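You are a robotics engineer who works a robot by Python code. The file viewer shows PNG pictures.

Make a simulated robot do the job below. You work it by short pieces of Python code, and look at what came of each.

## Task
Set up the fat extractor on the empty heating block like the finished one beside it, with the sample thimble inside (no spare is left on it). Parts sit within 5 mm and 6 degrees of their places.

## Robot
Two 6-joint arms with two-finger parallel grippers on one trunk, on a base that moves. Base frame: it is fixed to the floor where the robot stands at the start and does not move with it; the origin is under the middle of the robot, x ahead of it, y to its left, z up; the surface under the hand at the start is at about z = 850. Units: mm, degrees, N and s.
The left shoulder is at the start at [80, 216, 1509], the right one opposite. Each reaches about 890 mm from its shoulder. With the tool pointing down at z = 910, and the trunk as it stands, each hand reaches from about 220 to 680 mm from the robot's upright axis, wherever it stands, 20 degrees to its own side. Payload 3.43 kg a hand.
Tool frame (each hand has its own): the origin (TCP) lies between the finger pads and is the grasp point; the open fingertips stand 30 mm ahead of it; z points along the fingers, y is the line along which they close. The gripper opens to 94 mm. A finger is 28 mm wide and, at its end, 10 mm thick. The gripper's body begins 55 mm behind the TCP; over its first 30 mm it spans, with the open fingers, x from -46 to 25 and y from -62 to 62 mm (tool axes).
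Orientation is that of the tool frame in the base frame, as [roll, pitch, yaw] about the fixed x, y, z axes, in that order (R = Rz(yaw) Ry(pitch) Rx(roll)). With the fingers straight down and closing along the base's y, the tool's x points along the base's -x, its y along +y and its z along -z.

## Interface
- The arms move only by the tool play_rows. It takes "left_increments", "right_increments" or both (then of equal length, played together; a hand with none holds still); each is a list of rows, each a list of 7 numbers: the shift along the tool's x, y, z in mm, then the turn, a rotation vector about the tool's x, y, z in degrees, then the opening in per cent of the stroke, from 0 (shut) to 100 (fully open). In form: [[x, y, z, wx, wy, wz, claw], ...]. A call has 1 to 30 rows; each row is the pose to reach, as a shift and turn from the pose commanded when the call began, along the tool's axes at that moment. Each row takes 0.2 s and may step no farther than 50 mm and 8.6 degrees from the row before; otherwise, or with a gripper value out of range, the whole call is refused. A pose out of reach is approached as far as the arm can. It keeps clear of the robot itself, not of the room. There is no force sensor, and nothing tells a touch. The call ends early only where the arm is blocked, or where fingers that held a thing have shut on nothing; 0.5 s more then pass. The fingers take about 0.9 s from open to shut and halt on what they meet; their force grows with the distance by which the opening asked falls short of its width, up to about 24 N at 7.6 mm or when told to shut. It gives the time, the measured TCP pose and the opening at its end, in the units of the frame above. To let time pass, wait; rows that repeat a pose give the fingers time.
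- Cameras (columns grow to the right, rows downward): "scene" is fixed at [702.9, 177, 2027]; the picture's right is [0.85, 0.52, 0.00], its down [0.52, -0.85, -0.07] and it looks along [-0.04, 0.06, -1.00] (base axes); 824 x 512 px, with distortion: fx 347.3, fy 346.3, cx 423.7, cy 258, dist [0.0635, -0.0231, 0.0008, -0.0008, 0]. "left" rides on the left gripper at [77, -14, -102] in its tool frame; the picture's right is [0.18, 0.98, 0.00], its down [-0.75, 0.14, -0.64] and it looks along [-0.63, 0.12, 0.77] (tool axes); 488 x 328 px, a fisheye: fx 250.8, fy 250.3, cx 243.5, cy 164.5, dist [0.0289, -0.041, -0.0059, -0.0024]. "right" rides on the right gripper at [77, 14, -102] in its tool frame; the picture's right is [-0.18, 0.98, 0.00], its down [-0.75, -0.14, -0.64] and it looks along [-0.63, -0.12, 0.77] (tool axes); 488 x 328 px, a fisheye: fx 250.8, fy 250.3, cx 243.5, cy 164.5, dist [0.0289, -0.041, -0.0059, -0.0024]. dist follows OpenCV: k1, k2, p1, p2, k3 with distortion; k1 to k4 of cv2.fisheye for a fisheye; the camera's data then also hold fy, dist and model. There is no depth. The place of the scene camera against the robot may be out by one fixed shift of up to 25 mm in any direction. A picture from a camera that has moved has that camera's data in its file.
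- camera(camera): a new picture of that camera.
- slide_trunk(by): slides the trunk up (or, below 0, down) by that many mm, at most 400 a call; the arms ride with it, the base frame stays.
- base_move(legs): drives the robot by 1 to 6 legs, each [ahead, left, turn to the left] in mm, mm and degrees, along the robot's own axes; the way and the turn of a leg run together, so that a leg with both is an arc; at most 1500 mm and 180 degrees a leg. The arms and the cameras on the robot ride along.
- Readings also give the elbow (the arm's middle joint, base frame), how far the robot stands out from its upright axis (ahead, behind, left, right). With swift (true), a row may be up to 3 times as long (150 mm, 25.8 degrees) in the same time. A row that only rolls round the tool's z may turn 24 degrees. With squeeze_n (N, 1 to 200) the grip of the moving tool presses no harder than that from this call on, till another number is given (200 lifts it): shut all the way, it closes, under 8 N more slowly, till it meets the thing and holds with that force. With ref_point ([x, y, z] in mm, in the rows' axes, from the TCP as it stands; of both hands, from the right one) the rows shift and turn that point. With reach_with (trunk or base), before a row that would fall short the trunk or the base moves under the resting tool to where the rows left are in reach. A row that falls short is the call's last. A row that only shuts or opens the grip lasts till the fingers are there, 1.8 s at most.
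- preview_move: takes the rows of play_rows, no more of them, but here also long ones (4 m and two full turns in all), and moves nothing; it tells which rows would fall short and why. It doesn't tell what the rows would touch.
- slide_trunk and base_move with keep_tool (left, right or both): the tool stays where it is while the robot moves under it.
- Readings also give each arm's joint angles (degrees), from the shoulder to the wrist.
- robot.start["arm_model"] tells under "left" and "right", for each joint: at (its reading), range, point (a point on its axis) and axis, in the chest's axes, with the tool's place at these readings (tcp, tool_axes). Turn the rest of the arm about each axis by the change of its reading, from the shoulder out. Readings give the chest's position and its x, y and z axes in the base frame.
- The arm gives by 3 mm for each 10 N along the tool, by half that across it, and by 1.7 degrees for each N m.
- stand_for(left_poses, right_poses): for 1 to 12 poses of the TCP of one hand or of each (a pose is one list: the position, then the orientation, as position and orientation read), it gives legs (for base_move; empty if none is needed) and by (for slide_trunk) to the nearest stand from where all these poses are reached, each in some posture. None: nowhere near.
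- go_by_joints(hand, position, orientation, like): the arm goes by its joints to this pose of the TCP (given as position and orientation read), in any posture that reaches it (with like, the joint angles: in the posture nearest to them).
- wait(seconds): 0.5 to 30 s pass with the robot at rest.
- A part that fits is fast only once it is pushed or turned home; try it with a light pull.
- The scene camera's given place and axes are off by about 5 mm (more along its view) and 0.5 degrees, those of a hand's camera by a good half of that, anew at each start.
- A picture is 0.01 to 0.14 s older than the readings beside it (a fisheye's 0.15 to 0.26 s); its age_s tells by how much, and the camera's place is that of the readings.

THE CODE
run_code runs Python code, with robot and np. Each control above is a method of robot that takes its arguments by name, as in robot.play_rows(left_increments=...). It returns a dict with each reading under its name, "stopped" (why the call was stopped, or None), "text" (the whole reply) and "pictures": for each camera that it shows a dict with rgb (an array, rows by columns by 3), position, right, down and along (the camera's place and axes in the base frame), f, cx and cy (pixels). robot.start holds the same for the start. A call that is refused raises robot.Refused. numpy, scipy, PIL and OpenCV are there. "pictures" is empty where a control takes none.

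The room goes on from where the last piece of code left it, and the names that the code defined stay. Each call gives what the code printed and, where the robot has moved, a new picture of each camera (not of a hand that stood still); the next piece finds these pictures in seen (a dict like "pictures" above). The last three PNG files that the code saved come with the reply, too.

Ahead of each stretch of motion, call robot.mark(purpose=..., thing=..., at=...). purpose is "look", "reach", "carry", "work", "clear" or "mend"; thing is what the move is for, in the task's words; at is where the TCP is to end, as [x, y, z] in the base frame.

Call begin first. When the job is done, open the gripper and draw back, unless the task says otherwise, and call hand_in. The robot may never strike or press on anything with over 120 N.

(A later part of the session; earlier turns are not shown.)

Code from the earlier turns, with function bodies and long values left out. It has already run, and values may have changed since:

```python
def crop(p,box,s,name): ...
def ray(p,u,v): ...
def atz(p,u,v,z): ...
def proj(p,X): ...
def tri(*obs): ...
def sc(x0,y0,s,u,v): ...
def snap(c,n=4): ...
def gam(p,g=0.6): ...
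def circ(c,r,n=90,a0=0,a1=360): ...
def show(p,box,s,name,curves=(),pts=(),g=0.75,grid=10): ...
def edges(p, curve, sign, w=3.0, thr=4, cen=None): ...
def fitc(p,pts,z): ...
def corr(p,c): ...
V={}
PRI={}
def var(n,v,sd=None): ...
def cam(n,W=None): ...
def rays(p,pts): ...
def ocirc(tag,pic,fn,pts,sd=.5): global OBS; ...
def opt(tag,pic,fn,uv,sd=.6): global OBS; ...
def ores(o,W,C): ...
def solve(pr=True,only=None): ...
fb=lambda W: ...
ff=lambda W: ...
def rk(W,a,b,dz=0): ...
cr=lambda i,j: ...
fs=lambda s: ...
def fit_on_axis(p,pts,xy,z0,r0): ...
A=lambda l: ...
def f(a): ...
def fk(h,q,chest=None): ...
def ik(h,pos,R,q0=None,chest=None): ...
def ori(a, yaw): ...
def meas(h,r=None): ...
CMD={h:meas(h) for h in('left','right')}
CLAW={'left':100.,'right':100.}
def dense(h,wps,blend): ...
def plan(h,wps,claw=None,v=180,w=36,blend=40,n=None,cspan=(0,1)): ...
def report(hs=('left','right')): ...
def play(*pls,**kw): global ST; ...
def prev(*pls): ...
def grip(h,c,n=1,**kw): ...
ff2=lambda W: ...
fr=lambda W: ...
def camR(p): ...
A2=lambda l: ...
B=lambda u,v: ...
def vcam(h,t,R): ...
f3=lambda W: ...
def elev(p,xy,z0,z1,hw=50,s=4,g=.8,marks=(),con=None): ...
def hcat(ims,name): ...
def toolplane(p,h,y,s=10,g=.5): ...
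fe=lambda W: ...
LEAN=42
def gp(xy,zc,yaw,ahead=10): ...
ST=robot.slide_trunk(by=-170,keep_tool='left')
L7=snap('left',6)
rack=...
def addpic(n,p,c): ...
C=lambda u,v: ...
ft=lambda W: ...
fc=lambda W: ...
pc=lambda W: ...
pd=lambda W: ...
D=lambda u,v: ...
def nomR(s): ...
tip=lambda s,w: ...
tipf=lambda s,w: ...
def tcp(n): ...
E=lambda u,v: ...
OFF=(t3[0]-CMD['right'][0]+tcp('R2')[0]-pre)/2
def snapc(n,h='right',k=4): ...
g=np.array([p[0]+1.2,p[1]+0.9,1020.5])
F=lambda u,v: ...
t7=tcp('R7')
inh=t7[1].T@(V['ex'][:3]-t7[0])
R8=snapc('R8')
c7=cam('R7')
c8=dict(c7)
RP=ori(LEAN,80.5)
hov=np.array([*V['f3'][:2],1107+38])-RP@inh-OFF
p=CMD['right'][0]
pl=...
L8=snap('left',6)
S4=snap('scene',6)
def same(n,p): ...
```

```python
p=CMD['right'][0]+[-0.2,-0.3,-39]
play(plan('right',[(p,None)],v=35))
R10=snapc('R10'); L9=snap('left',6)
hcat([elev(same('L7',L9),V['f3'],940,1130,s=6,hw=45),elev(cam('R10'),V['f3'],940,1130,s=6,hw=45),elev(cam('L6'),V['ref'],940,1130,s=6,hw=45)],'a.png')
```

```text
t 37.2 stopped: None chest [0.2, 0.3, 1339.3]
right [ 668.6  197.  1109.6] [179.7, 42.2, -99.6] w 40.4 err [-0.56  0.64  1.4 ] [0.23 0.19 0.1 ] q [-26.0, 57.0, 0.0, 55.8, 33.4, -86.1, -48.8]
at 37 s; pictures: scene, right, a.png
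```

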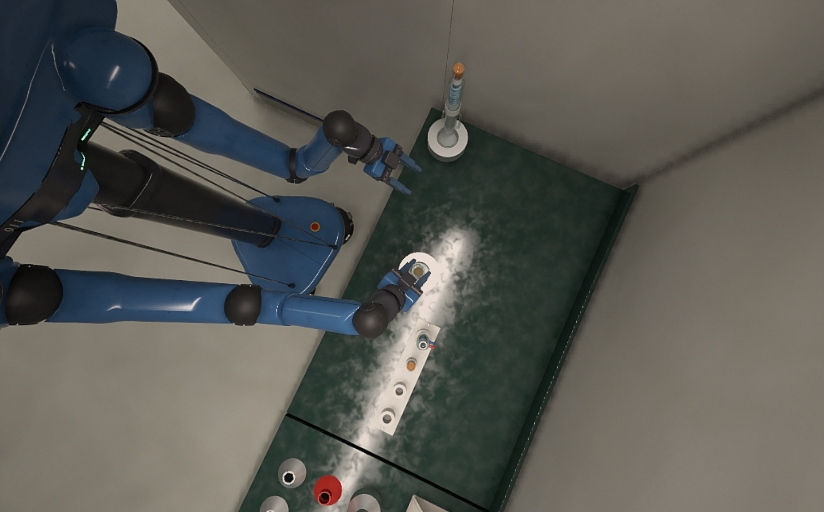

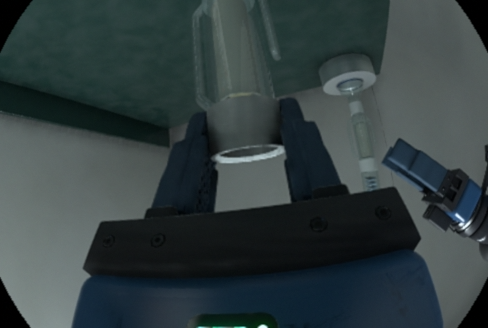

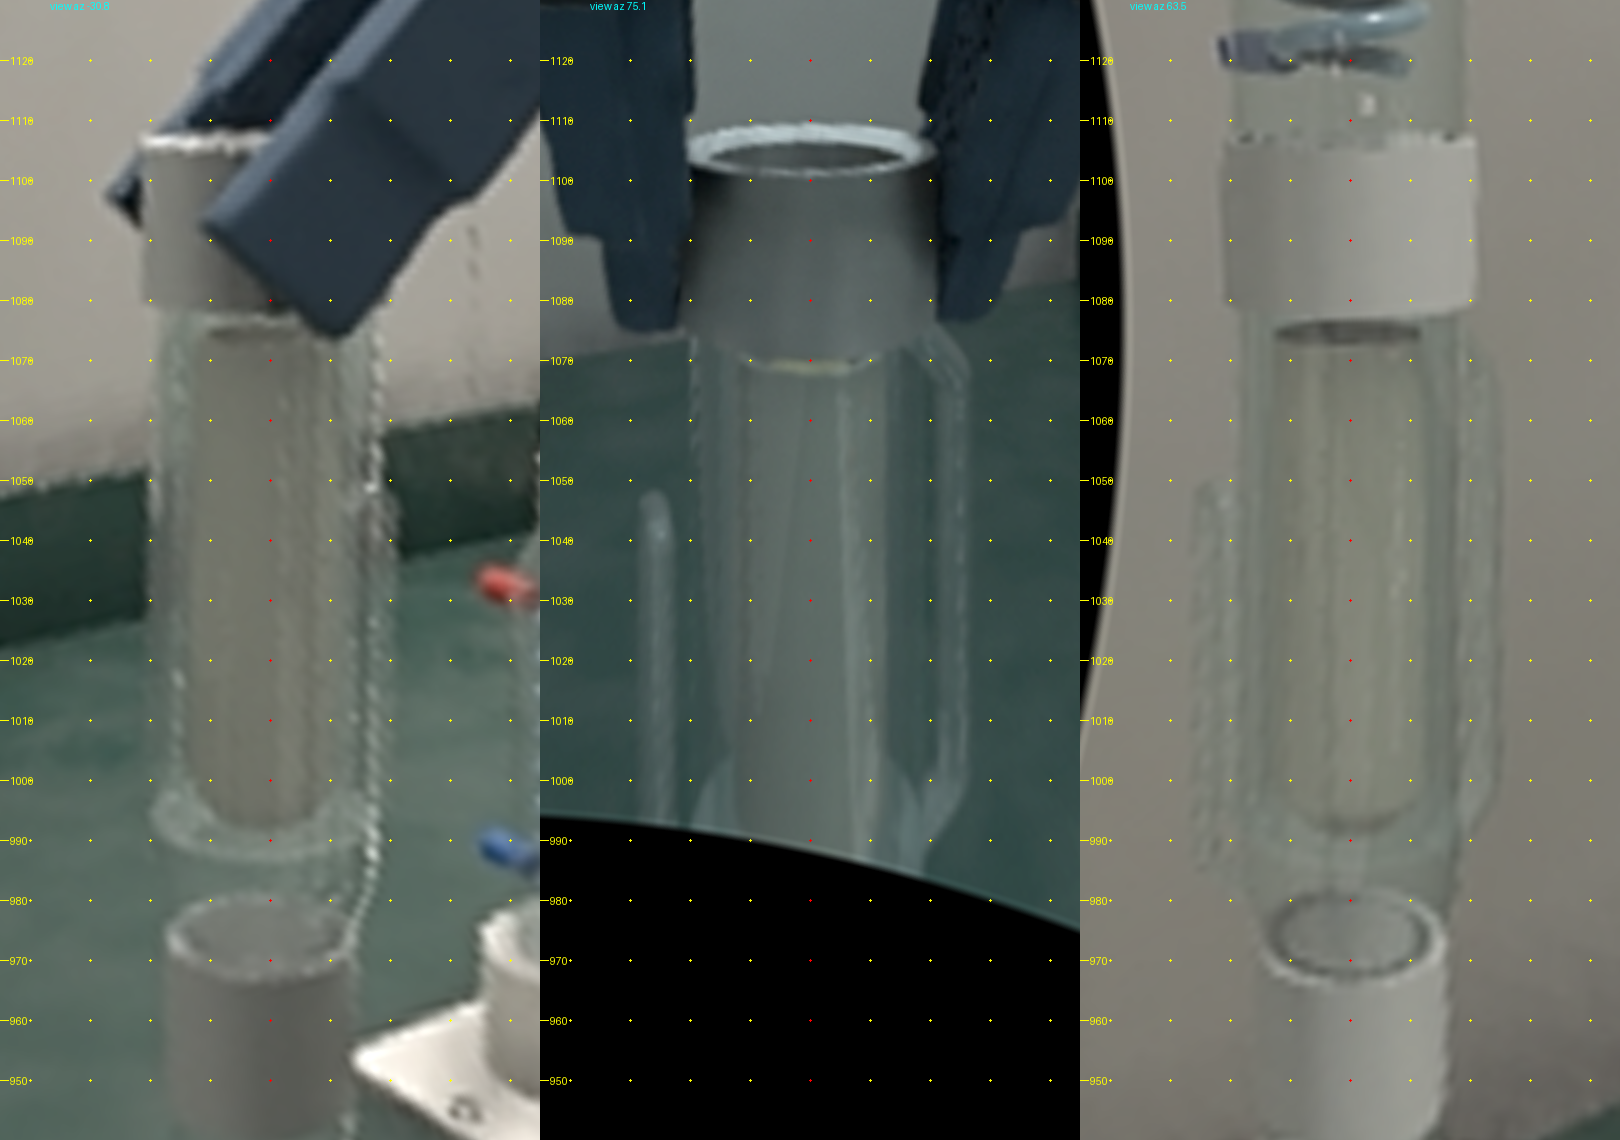

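```python
def box(x,y,z,n=6): return np.stack(np.meshgrid(*[np.linspace(*a,n) for a in(x,y,z)]),-1).reshape(-1,3)
def handpts(w): return np.vstack([box((-14,14),(w/2,w/2+20),(-55,30)),box((-14,14),(-w/2-20,-w/2),(-55,30)),box((-46,25),(-66,66),(-85,-55),9),box((-70,40),(-75,75),(-160,-85)),box((55,100),(-10,40),(-125,-80)),box((-40,40),(-40,40),(-245,-160))])
def clear(pl,cyl):
    out={}
    for n,(xy,r,zt) in cyl.items():
        ds=[]
        for (t,R),row in zip(pl['poses'],pl['rows']):
            X=t+handpts(row[6]*.94)@R.T; a=np.linalg.norm(X[:,:2]-np.array(xy[:2]),axis=1)-r; b=X[:,2]-zt
            ds.append(int(np.where((a>0)&(b>0),np.hypot(a,b),np.maximum(a,b)).min()))
        print(n,ds); out[n]=min(ds)
    return out
p,R=CMD['right']; RC=ori(LEAN,-10); g=gp(V['co'],935,-10)-OFF; pre=g-60*RC[:,2]
CLAW['right']=68.
pl=plan('right',[(p-75*R[:,2],None),([705,75,1100],ori(LEAN,15)),(pre,RC)],v=170,w=38,blend=[35,45])
CLAW['right']=0.
c=clear(pl,{'stack':(V['f3'],22,1107),'arms':(V['f3'],33,1072),'cond':(V['co'],20,1012),'left':([520,405],70,1300)}); prev(pl)
assert min(c.values())>4
robot.mark(purpose='clear',thing='extractor body',at=(p-75*R[:,2]).tolist())
grip('right',68)
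robot.mark(purpose='reach',thing='condenser',at=g.tolist())
play(pl)
R11=snapc('R11'); L10=snap('left',6); addpic('L10',L10,'left'); S5=snap('scene',6); addpic('S5',S5,'scene')
hcat([elev(same('L7',L10),V['f3'],940,1130,s=6,hw=45),elev(cam('R11'),V['co'],850,1040,s=6,hw=45)],'a.png')
show(cam('R11'),(0,0,400,200),4,'b.png',[circ(*fc(V)),circ(V['dr'],12.3)]+rack,grid=20)
show(cam('S5'),(385,240,455,310),14,'c.png',[circ([*V['f3'][:2],1107],21.5)])
```

```text
stack [9, 12, 31, 33, 31, 25, 21, 23, 33, 45, 57, 59, 56, 51, 49, 48]
arms [10, 29, 51, 53, 50, 44, 37, 33, 33, 37, 46, 56, 52, 43, 38, 37]
cond [150, 162, 156, 143, 130, 117, 106, 96, 86, 76, 67, 56, 40, 19, 15, 16]
left [132, 145, 164, 177, 186, 194, 198, 203, 210, 218, 223, 220, 213, 209, 208, 208]
every row is in reach
t 38.1 stopped: None chest [-0.7, 0.2, 1339.0]
right [ 668.8  196.8 1104.6] [-179.9, 41.8, -99.2] w 63.4 err [-0.36  0.44 -3.6 ] [-0.21 -0.04  0.23] q [-26.1, 56.7, 0.0, 55.8, 32.9, -85.9, -49.0]
t 41.7 stopped: None chest [-0.7, 0.1, 1339.0]
right [ 745.4   46.8 1009.2] [180.0, 41.8, 169.9] w 63.4 err [ 2.65 -0.65 -2.83] [ 0.03  0.2  -0.1 ] q [-28.3, 46.1, 0.0, 59.3, -25.8, -72.1, 39.0]
at 42 s; pictures: scene, right, a.png, b.png, c.png
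```

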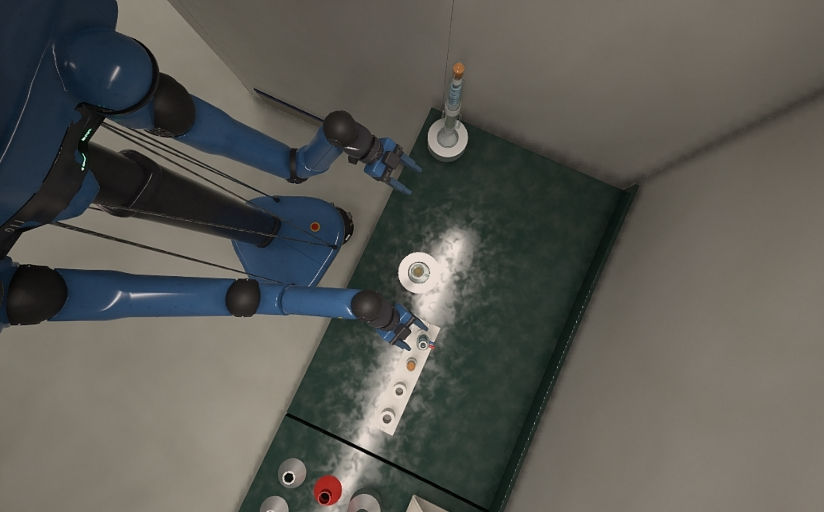

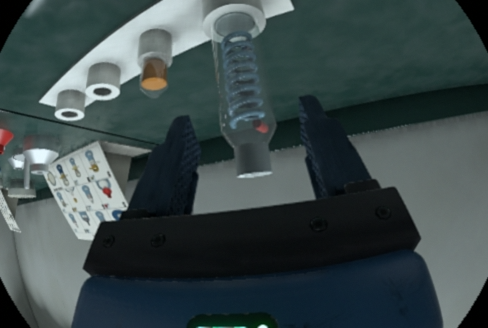

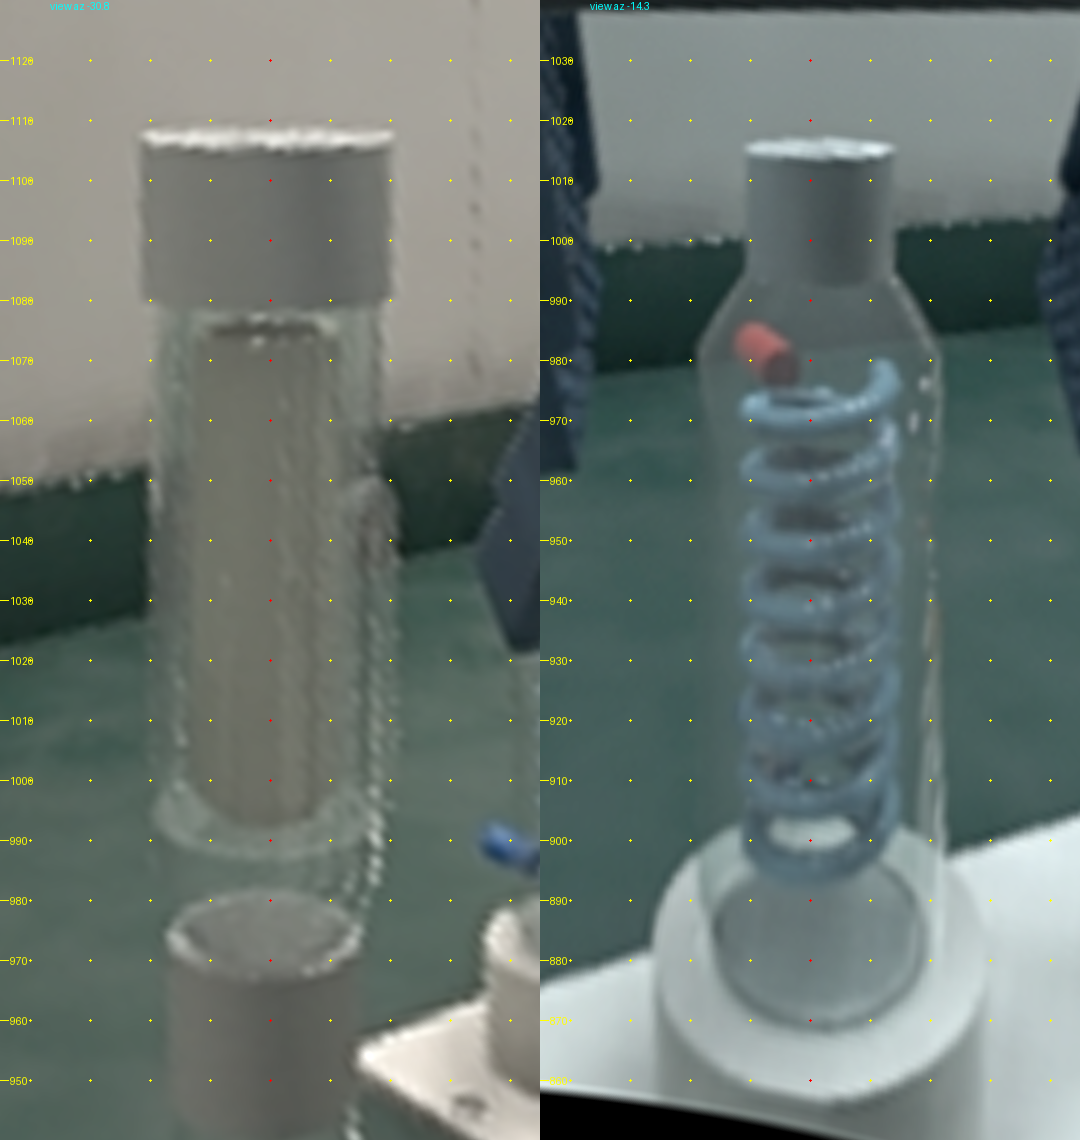

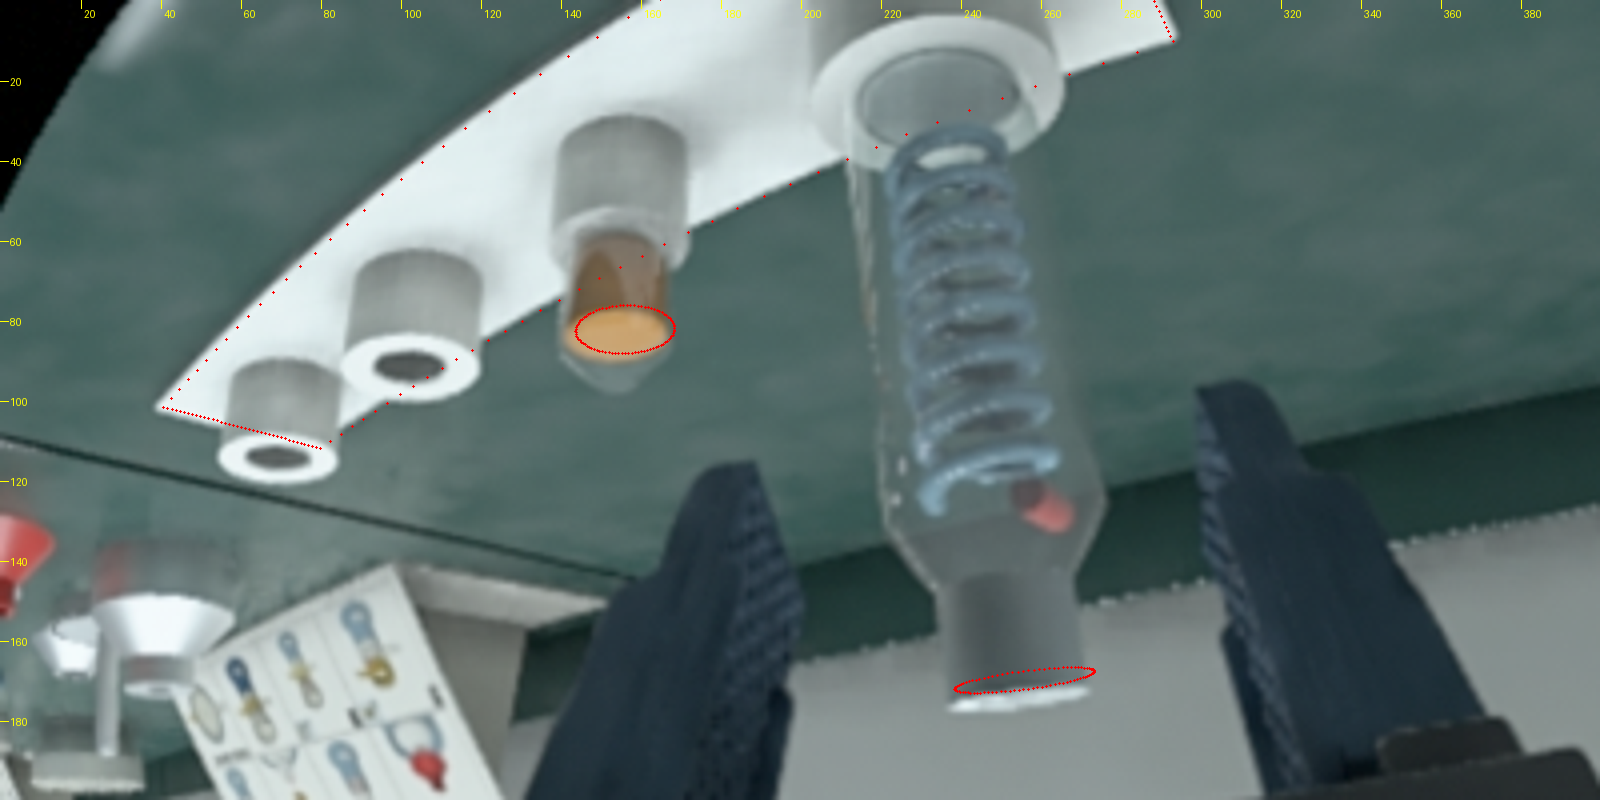

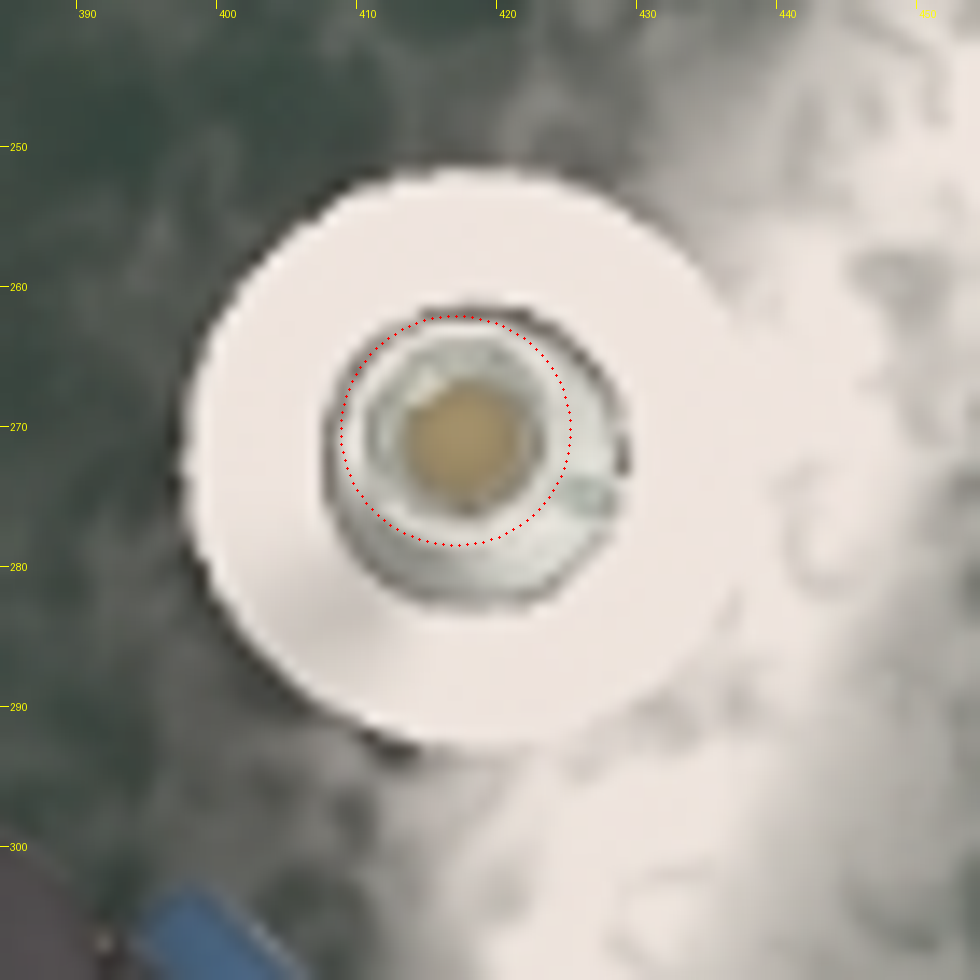

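```python
G=lambda u,v:sc(0,0,4,u,v)
PRI['nR11']=(np.zeros(6),np.array([2.5,2.5,2.5,.15,.15,.15]))
opt('co','R11',pc,G(1019,700),.4); opt('dr','R11',pd,G(619,335)); opt('c--','R11',cr(-1,-1),G(154,407)); opt('c++','R11',cr(1,1),G(1178,39)); opt('exb','R11',lambda W:W['exb'],G(411,366))
solve(False); t=tcp('R11'); o=t[0]-CMD['right'][0]; print(o,V['co'],V['f3'],V['dr'])
OFF=.7*o+.3*OFF
g=gp(V['co'],935,-10)-OFF
pl=plan('right',[(g,None)],v=90); clear(pl,{'cond':(V['co'],20,982),'neck':(V['co'],13,1013)}); play(pl)
R12=snapc('R12')
hcat([elev(cam('R12'),V['co'],850,1010,s=7,hw=45)],'a.png')
show(cam('R12'),(0,0,400,200),4,'b.png',[circ(*fc(V)),circ(V['dr'],12.3)]+rack,grid=20)
```

```text
[ 3.5 -0.7 -4.9] [ 791.8   37.5 1012.8] [671.1 207.3 973.4] [803.1 -52.5 910.3]
cond [20, 14, 11, 11, 11, 11]
neck [22, 19, 18, 18, 18, 18]
t 43.4 stopped: None chest [-0.6, 0.2, 1339.0]
right [779.8  38.9 967.9] [180.0, 41.8, 170.0] w 63.4 err [ 0.25 -1.15 -2.43] [0.03 0.2  0.  ] q [-26.2, 53.1, 0.0, 38.2, -27.5, -58.6, 43.8]
at 43 s; pictures: scene, right, a.png, b.png
```

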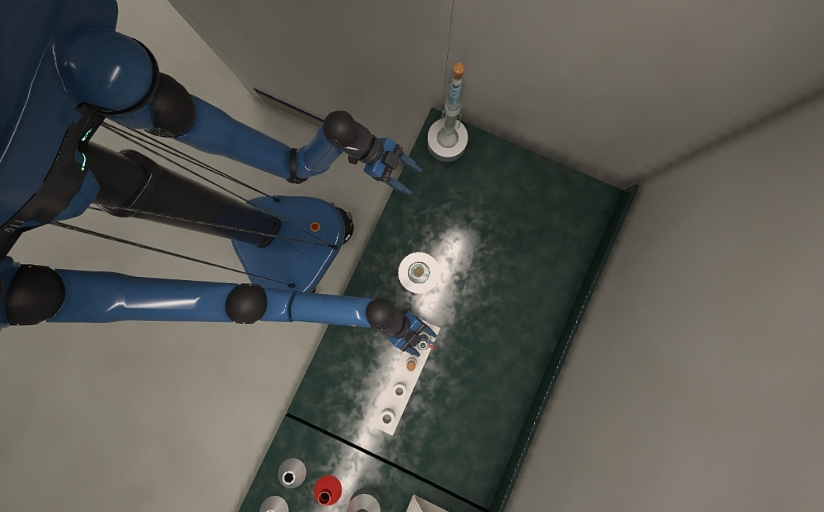

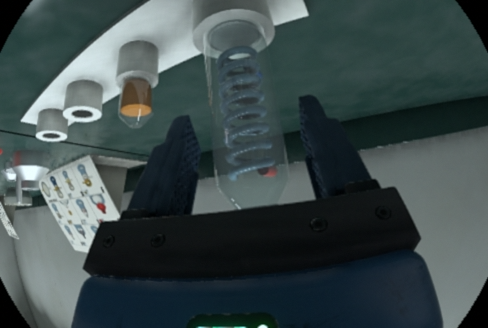

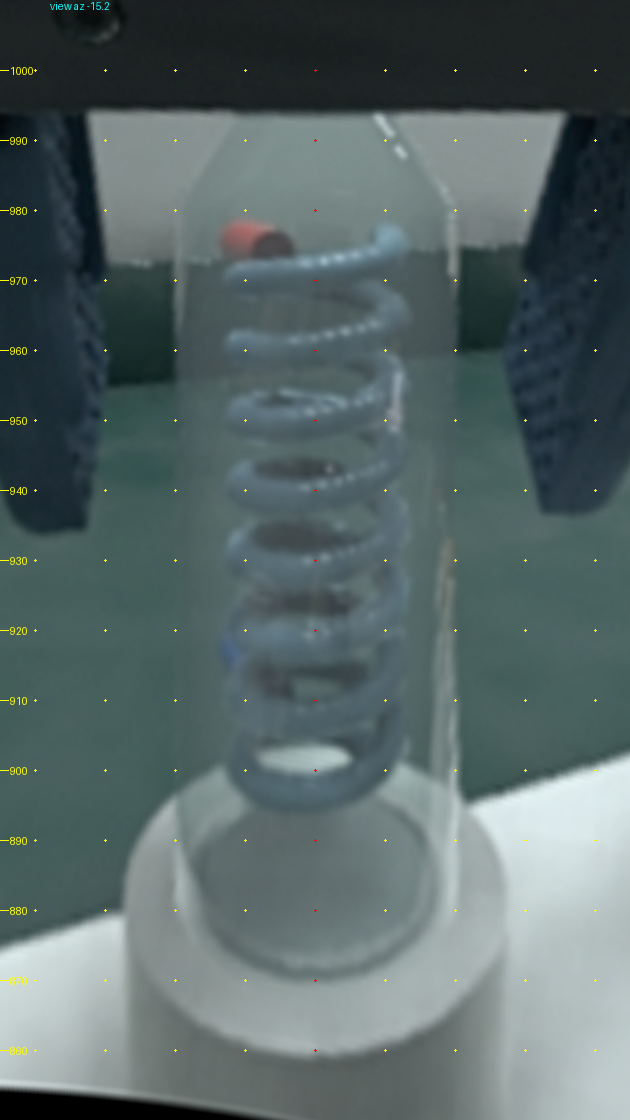

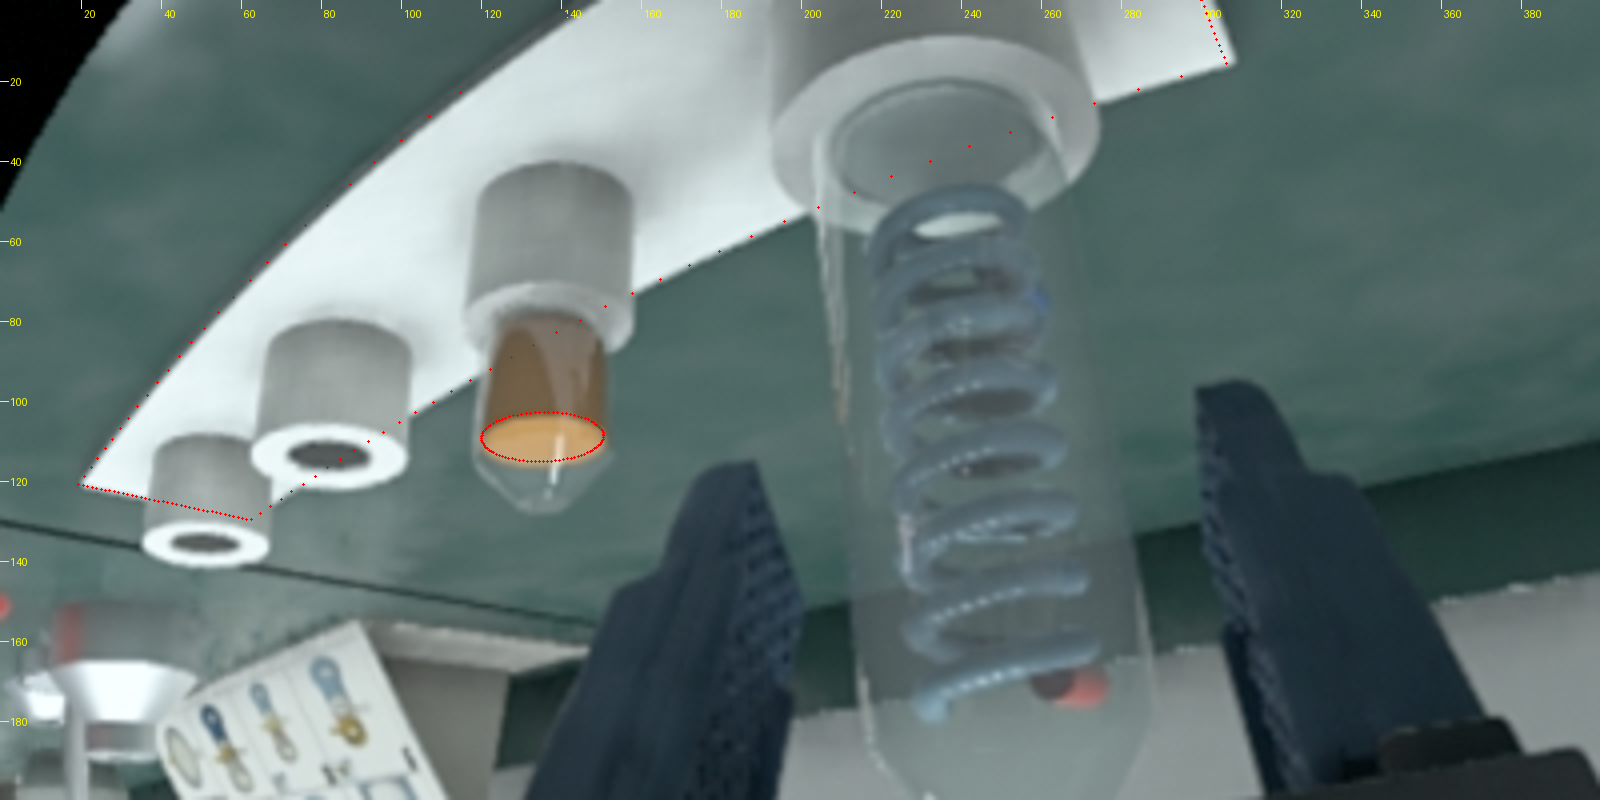

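```python
opt('dr','R12',pd,G(543,438)); opt('c--','R12',cr(-1,-1),G(79,487)); opt('c++','R12',cr(1,1),G(1237,64)); opt('exb','R12',lambda W:W['exb'],G(330,455))
solve(False); t=tcp('R12'); o=t[0]-CMD['right'][0]; print(o,V['co'])
inh=t[1].T@(np.array([*V['co'][:2],883])-t[0]); print('shoulder in tool',inh); inh[1]=0
grip('right',0,squeeze_n=22)
R13=snap('right',3)
assert 35<ST['right_grip_width']<42
OFFP=np.array([0.3,-0.3,-3.5])
hov=np.array([*V['f3'][:2],1107+37])-RP@inh-OFFP; print(hov)
p=CMD['right'][0]
pl=plan('right',[(p+[0,0,150],ori(LEAN,10)),([735,110,hov[2]+22],ori(LEAN,50)),(hov+[0,0,18],RP),(hov,None)],v=150,w=32,blend=[60,55,15])
# keep the part's own axis on the path while the hand turns, and hold the yaw until it is out of the holder
def plan_ref(h,ref,wps,**kw):
    p0,R0_=CMD[h]; CMD[h]=(p0+R0_@ref,R0_)
    try: q=plan(h,wps,**kw)
    finally: CMD[h]=(p0,R0_)
    q['poses']=[(t-R@ref,R) for t,R in q['poses']]
    for row,(t,R) in zip(q['rows'],q['poses']): row[:3]=[float(a) for a in R0_.T@(t-p0)]
    return q
a0=p+CMD['right'][1]@inh; a1=hov+RP@inh
pl=plan_ref('right',inh,[(a0+[0,0,50],None),(a0+[0,0,150],ori(LEAN,12)),([745,112,a1[2]+22],ori(LEAN,50)),(a1+[0,0,18],RP),(a1,None)],v=150,w=32,blend=[15,50,55,15])
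print(len(pl['rows'])); prev(pl)
c=clear(pl,{'stack':(V['f3'],22,1107),'arms':(V['f3'],33,1072)})
ok=True
for t,R in pl['poses']:
    a=t+R@inh+OFFP; dd=np.linalg.norm(a[:2]-V['f3'][:2]); print(a,'tip z',round(a[2]-28),'stack',round(dd)); ok&=(dd>70 or a[2]-28>1113)
assert ok and min(c.values())>10
robot.mark(purpose='carry',thing='condenser',at=(hov-[0,0,37]).tolist())
play(pl)
OFF=OFFP
R14=snapc('R14'); L11=snap('left',6); S6=snap('scene',6); addpic('S6',S6,'scene')
hcat([elev(same('L7',L11),V['f3'],1070,1290,s=6,hw=45),elev(cam('R14'),V['f3'],1070,1290,s=6,hw=45)],'a.png')
hcat([elev(same('L7',L11),V['f3'],1080,1170,s=12,hw=35),elev(cam('R14'),V['f3'],1080,1170,s=12,hw=35)],'b.png')
show(cam('S6'),(385,240,455,310),14,'c.png',[circ([*V['f3'][:2],1274],12.3)])
```

```text
[ 1.7 -1.5 -3.9] [ 791.8   37.5 1012.8]
shoulder in tool [47.7  0.6 69.2]
t 44.7 stopped: None chest [-0.7, 0.2, 1339.0]
right [779.8  39.1 968.3] [180.0, 41.7, 170.0] w 42.7 err [ 0.25 -0.95 -2.03] [0.05 0.3  0.  ] q [-26.2, 53.2, 0.0, 38.1, -27.4, -58.6, 43.8]
Traceback (most recent call last):
  File "code31", line 6, in <module>
    assert 35<ST['right_grip_width']<42
           ^^^^^^^^^^^^^^^^^^^^^^^^^^^^
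AssertionError
at 45 s; pictures: scene, right
```

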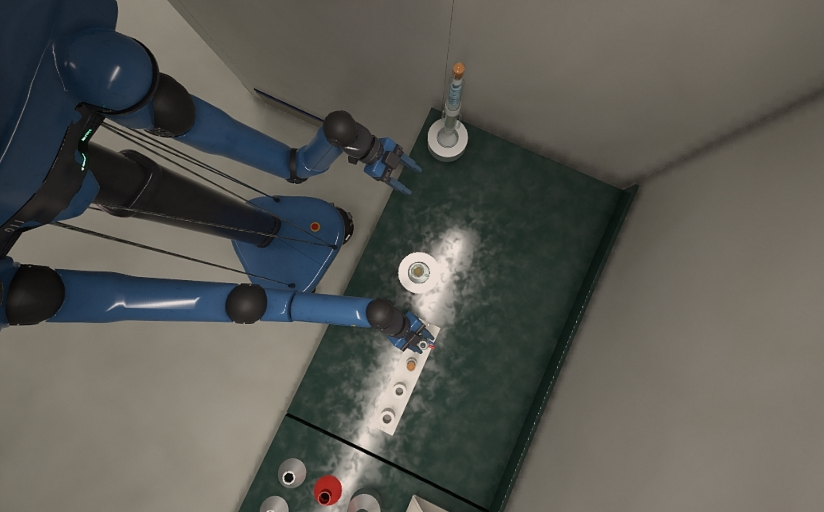

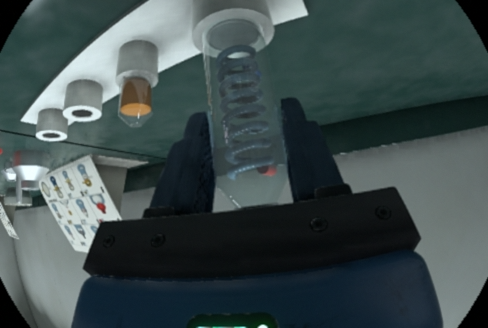

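```python
R13b=snap('right',6); Lx=snap('left',6); Sx=snap('scene',6)
hcat([elev(cam('R12'),V['co'],850,1010,s=7,hw=40),elev(same('R12',R13),V['co'],850,1010,s=7,hw=40),elev(same('R12',R13b),V['co'],850,1010,s=7,hw=40)],'a.png')
hcat([elev(same('L7',Lx),V['co'],860,1060,s=6,hw=70)],'b.png')
show(Sx,(385,305,455,375),14,'c.png')
print(ST['text'])
```

```text
time: 44.7
left_position: [512.3, 402.4, 1117.2]
left_orientation: [179.7, 48.1, -173.2]
left_grip_width: 55.8
left_joint angles: [31.0, 15.6, 0.0, 133.7, 17.9, -103.0, -12.5]
left_elbow: [193.4, 282.6, 1000.3]
right_position: [779.8, 39.1, 968.3]
right_orientation: [180.0, 41.7, 170.0]
right_grip_width: 42.7
right_joint angles: [-26.2, 53.2, 0.0, 38.1, -27.4, -58.6, 43.8]
right_elbow: [360.5, -77.9, 1150.2]
right joints allow a turn about the tool's z of: [120.0, -210.0]
trunk travel left (down, up): [-670.0, 170.0]
robot x, y, heading: [-0.1, 1.3, -0.2]
stands out: [815.0, 332.0, 448.0, 309.0]
chest position: [-0.7, 0.2, 1339.0]
chest axes: [[1.0, 0.0, -0.0001], [0.0, 1.0, 0.0], [0.0001, 0.0, 1.0]]
at 45 s; pictures: a.png, b.png, c.png
```

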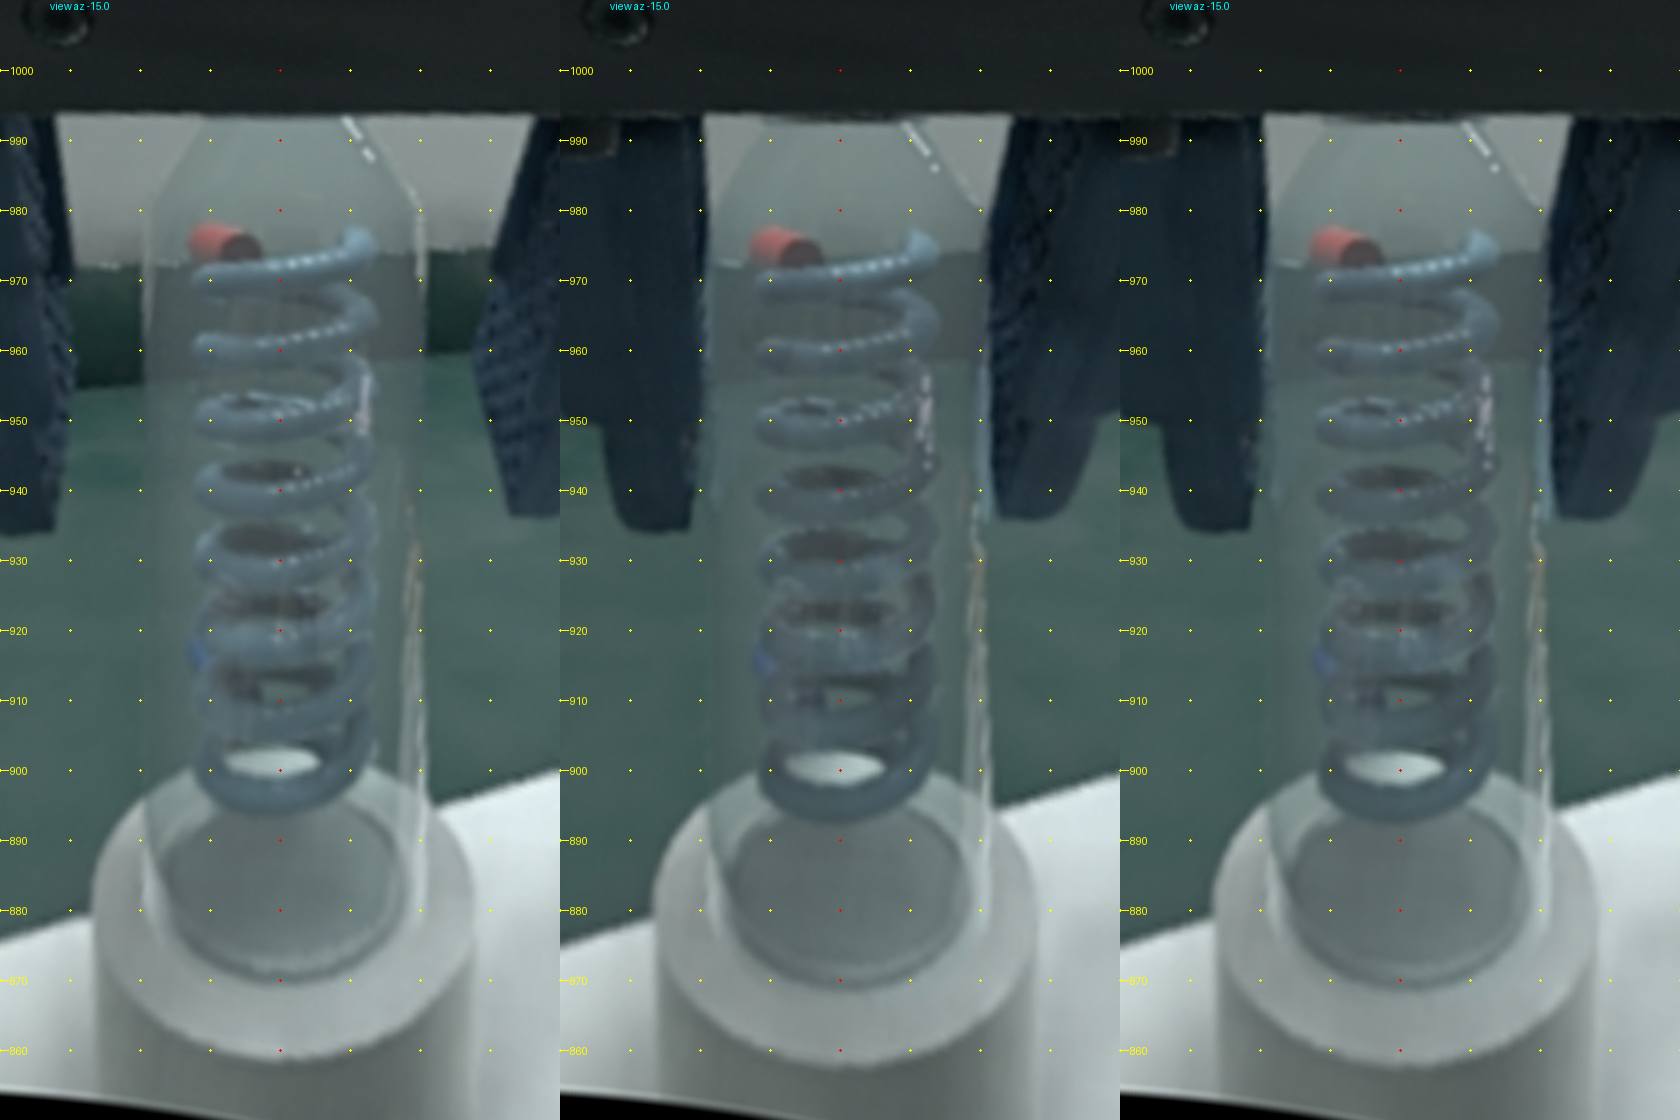

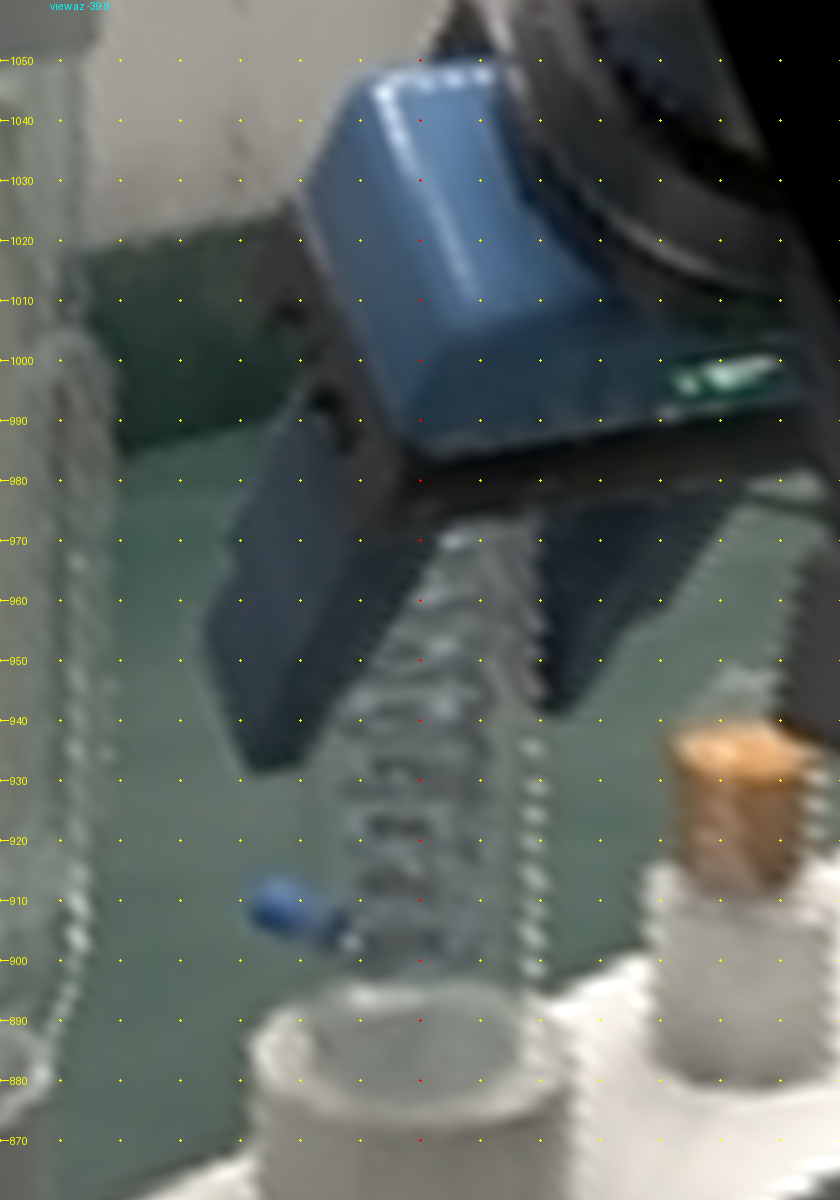

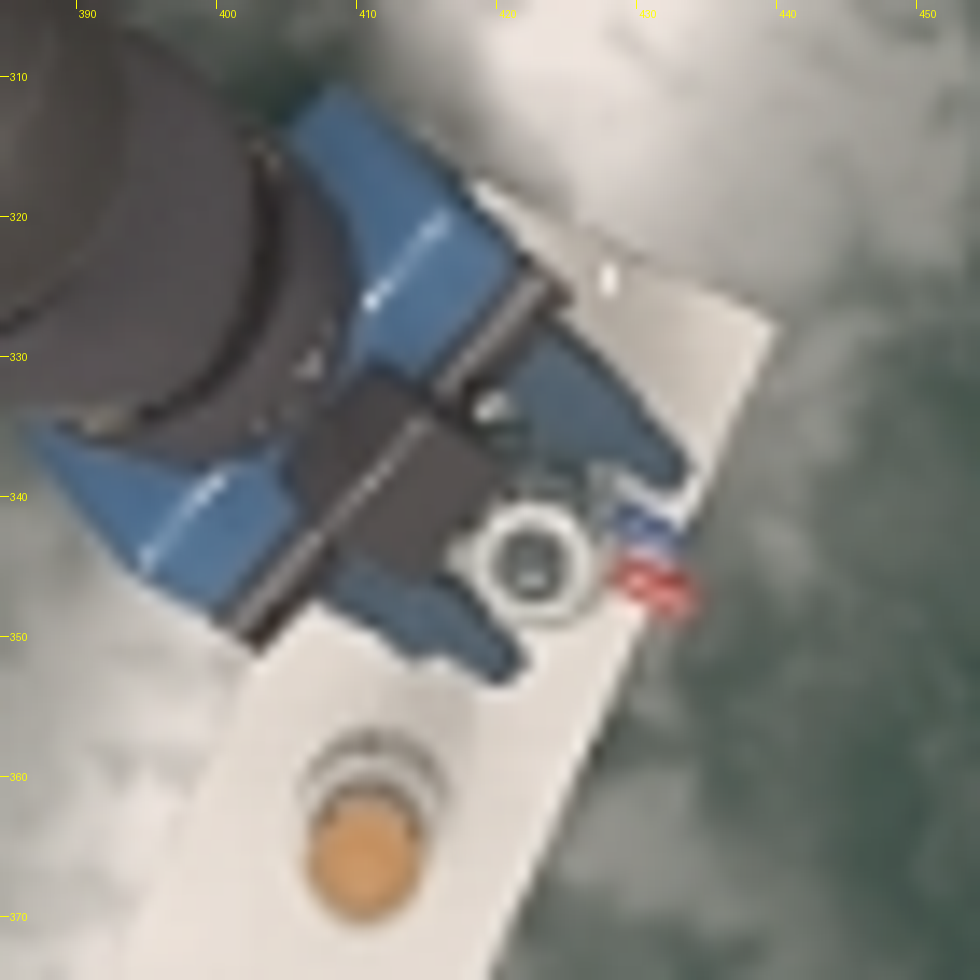

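```python
OFFP=np.array([0.3,-0.3,-3.5])
hov=np.array([*V['f3'][:2],1107+37])-RP@inh-OFFP; print(hov)
robot.mark(purpose='carry',thing='condenser',at=(hov-[0,0,37]).tolist())
play(plan('right',[(CMD['right'][0]+[0,0,16],None)],v=80))
R13c=snap('right',6); Lx=snap('left',4)
hcat([elev(same('R12',R13b),V['co'],850,1010,s=7,hw=40),elev(same('R12',R13c),V['co'],850,1010,s=7,hw=40),elev(same('L7',Lx),V['co'],850,1010,s=7,hw=40)],'a.png')
```

```text
[ 669.   196.9 1230.9]
t 45.8 stopped: None chest [-0.2, 0.2, 1339.0]
right [781.2  39.6 983.4] [180.0, 41.7, 170.0] w 42.7 err [ 1.65 -0.45 -2.93] [0.05 0.3  0.  ] q [-26.2, 52.8, 0.0, 41.7, -26.5, -61.6, 42.1]
at 46 s; pictures: scene, right, a.png
```

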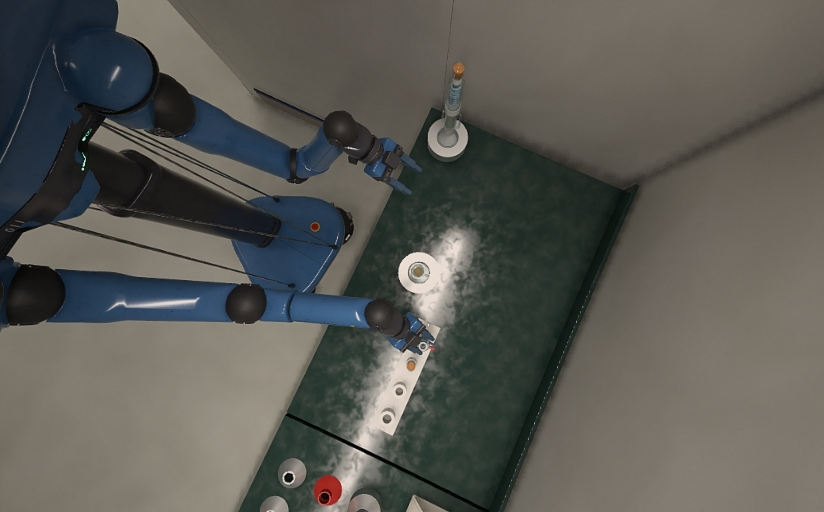

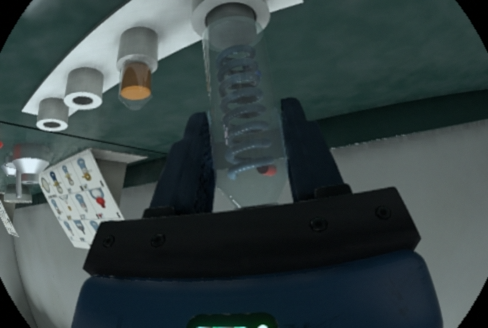

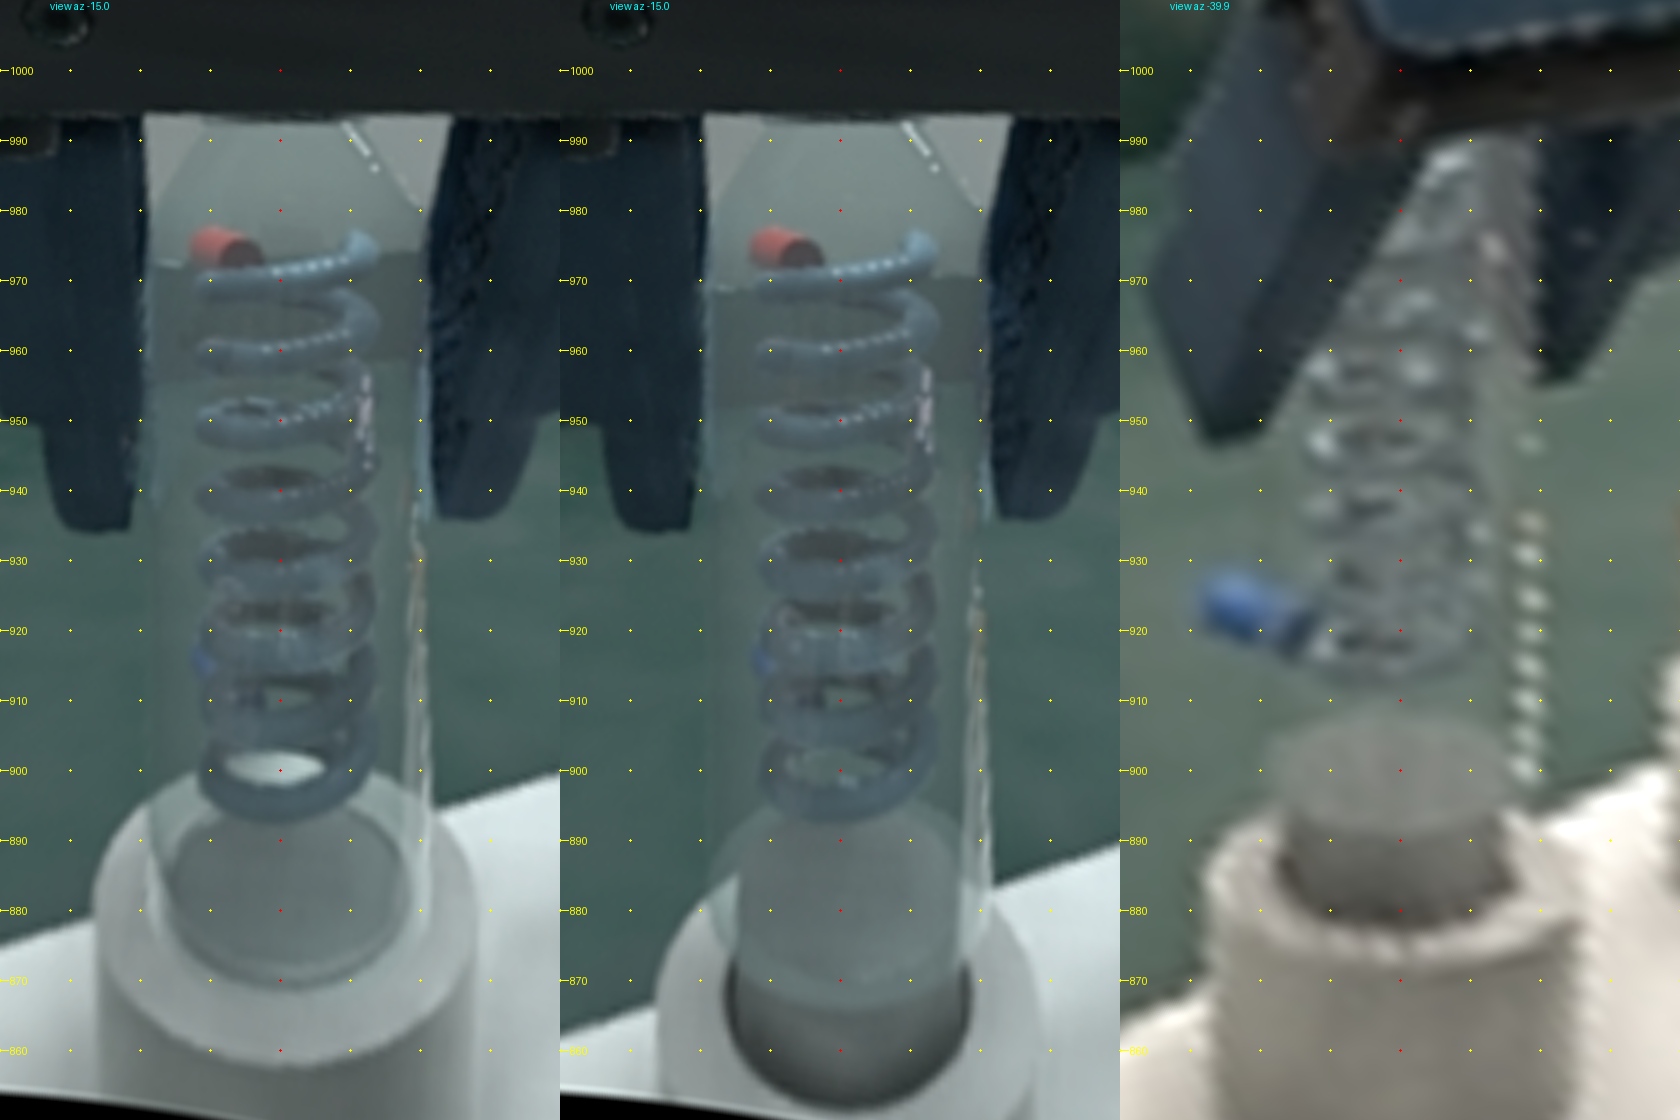

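```python
def plan_ref(h,ref,wps,**kw):
    p0,R0_=CMD[h]; CMD[h]=(p0+R0_@ref,R0_)
    try: q=plan(h,wps,**kw)
    finally: CMD[h]=(p0,R0_)
    q['poses']=[(t-R@ref,R) for t,R in q['poses']]
    for row,(t,R) in zip(q['rows'],q['poses']): row[:3]=[float(a) for a in R0_.T@(t-p0)]
    return q
a0=CMD['right'][0]+CMD['right'][1]@inh; a1=hov+RP@inh
pl=plan_ref('right',inh,[(a0+[0,0,35],None),(a0+[0,0,135],ori(LEAN,12)),([745,112,a1[2]+22],ori(LEAN,50)),(a1+[0,0,18],RP),(a1,None)],v=150,w=32,blend=[15,50,55,15])
print(len(pl['rows'])); prev(pl)
c=clear(pl,{'stack':(V['f3'],22,1107),'arms':(V['f3'],33,1072)})
ok=True
for t,R in pl['poses']:
    a=t+R@inh+OFFP; dd=np.linalg.norm(a[:2]-V['f3'][:2]); print(a,'tip z',round(a[2]-28),'stack',round(dd)); ok&=(dd>70 or a[2]-28>1113)
assert ok and min(c.values())>10
play(pl)
OFF=OFFP
R14=snapc('R14'); L11=snap('left',6); S6=snap('scene',6); addpic('S6',S6,'scene')
hcat([elev(same('L7',L11),V['f3'],1070,1290,s=6,hw=45),elev(cam('R14'),V['f3'],1070,1290,s=6,hw=45)],'a.png')
hcat([elev(same('L7',L11),V['f3'],1080,1170,s=12,hw=35),elev(cam('R14'),V['f3'],1080,1170,s=12,hw=35)],'b.png')
show(cam('S6'),(385,240,455,310),14,'c.png',[circ([*V['f3'][:2],1274],12.3)])
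```

```text
18
every row is in reach
stack [48, 49, 62, 76, 89, 105, 115, 126, 129, 128, 127, 125, 120, 115, 111, 110, 99, 92]
arms [38, 43, 58, 75, 98, 116, 131, 138, 139, 144, 148, 151, 150, 148, 146, 145, 134, 127]
[790.5  37.9 906.8] tip z 879 stack 207
[790.5  37.9 928.9] tip z 901 stack 207
[790.5  37.9 958.1] tip z 930 stack 207
[790.5  37.9 986.7] tip z 959 stack 207
[ 789.2   40.  1014.1] tip z 986 stack 205
[ 785.7   45.7 1039.5] tip z 1011 stack 198
[ 780.3   54.6 1063.1] tip z 1035 stack 188
[ 773.1   66.3 1085.2] tip z 1057 stack 174
[ 765.6   78.5 1106.9] tip z 1079 stack 160
[ 758.    90.9 1128.2] tip z 1100 stack 145
[ 748.8  104.7 1145.1] tip z 1117 stack 129
[ 737.8  120.4 1156.6] tip z 1129 stack 110
[ 724.9  137.7 1162.8] tip z 1135 stack 88
[ 710.3  156.7 1164.1] tip z 1136 stack 64
[ 695.   176.5 1163.3] tip z 1135 stack 39
[ 679.7  196.2 1162.5] tip z 1134 stack 14
[ 671.   207.3 1151.4] tip z 1123 stack 0
[ 671.   207.3 1144. ] tip z 1116 stack 0
t 49.9 stopped: None chest [-0.2, -0.0, 1339.0]
right [ 669.2  195.9 1228.1] [179.8, 42.1, -99.7] w 42.7 err [ 0.24 -1.04 -2.75] [ 0.12  0.13 -0.07] q [-26.0, 67.0, 0.0, 57.7, 33.4, -96.0, -42.2]
at 50 s; pictures: scene, right, a.png, b.png, c.png
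```

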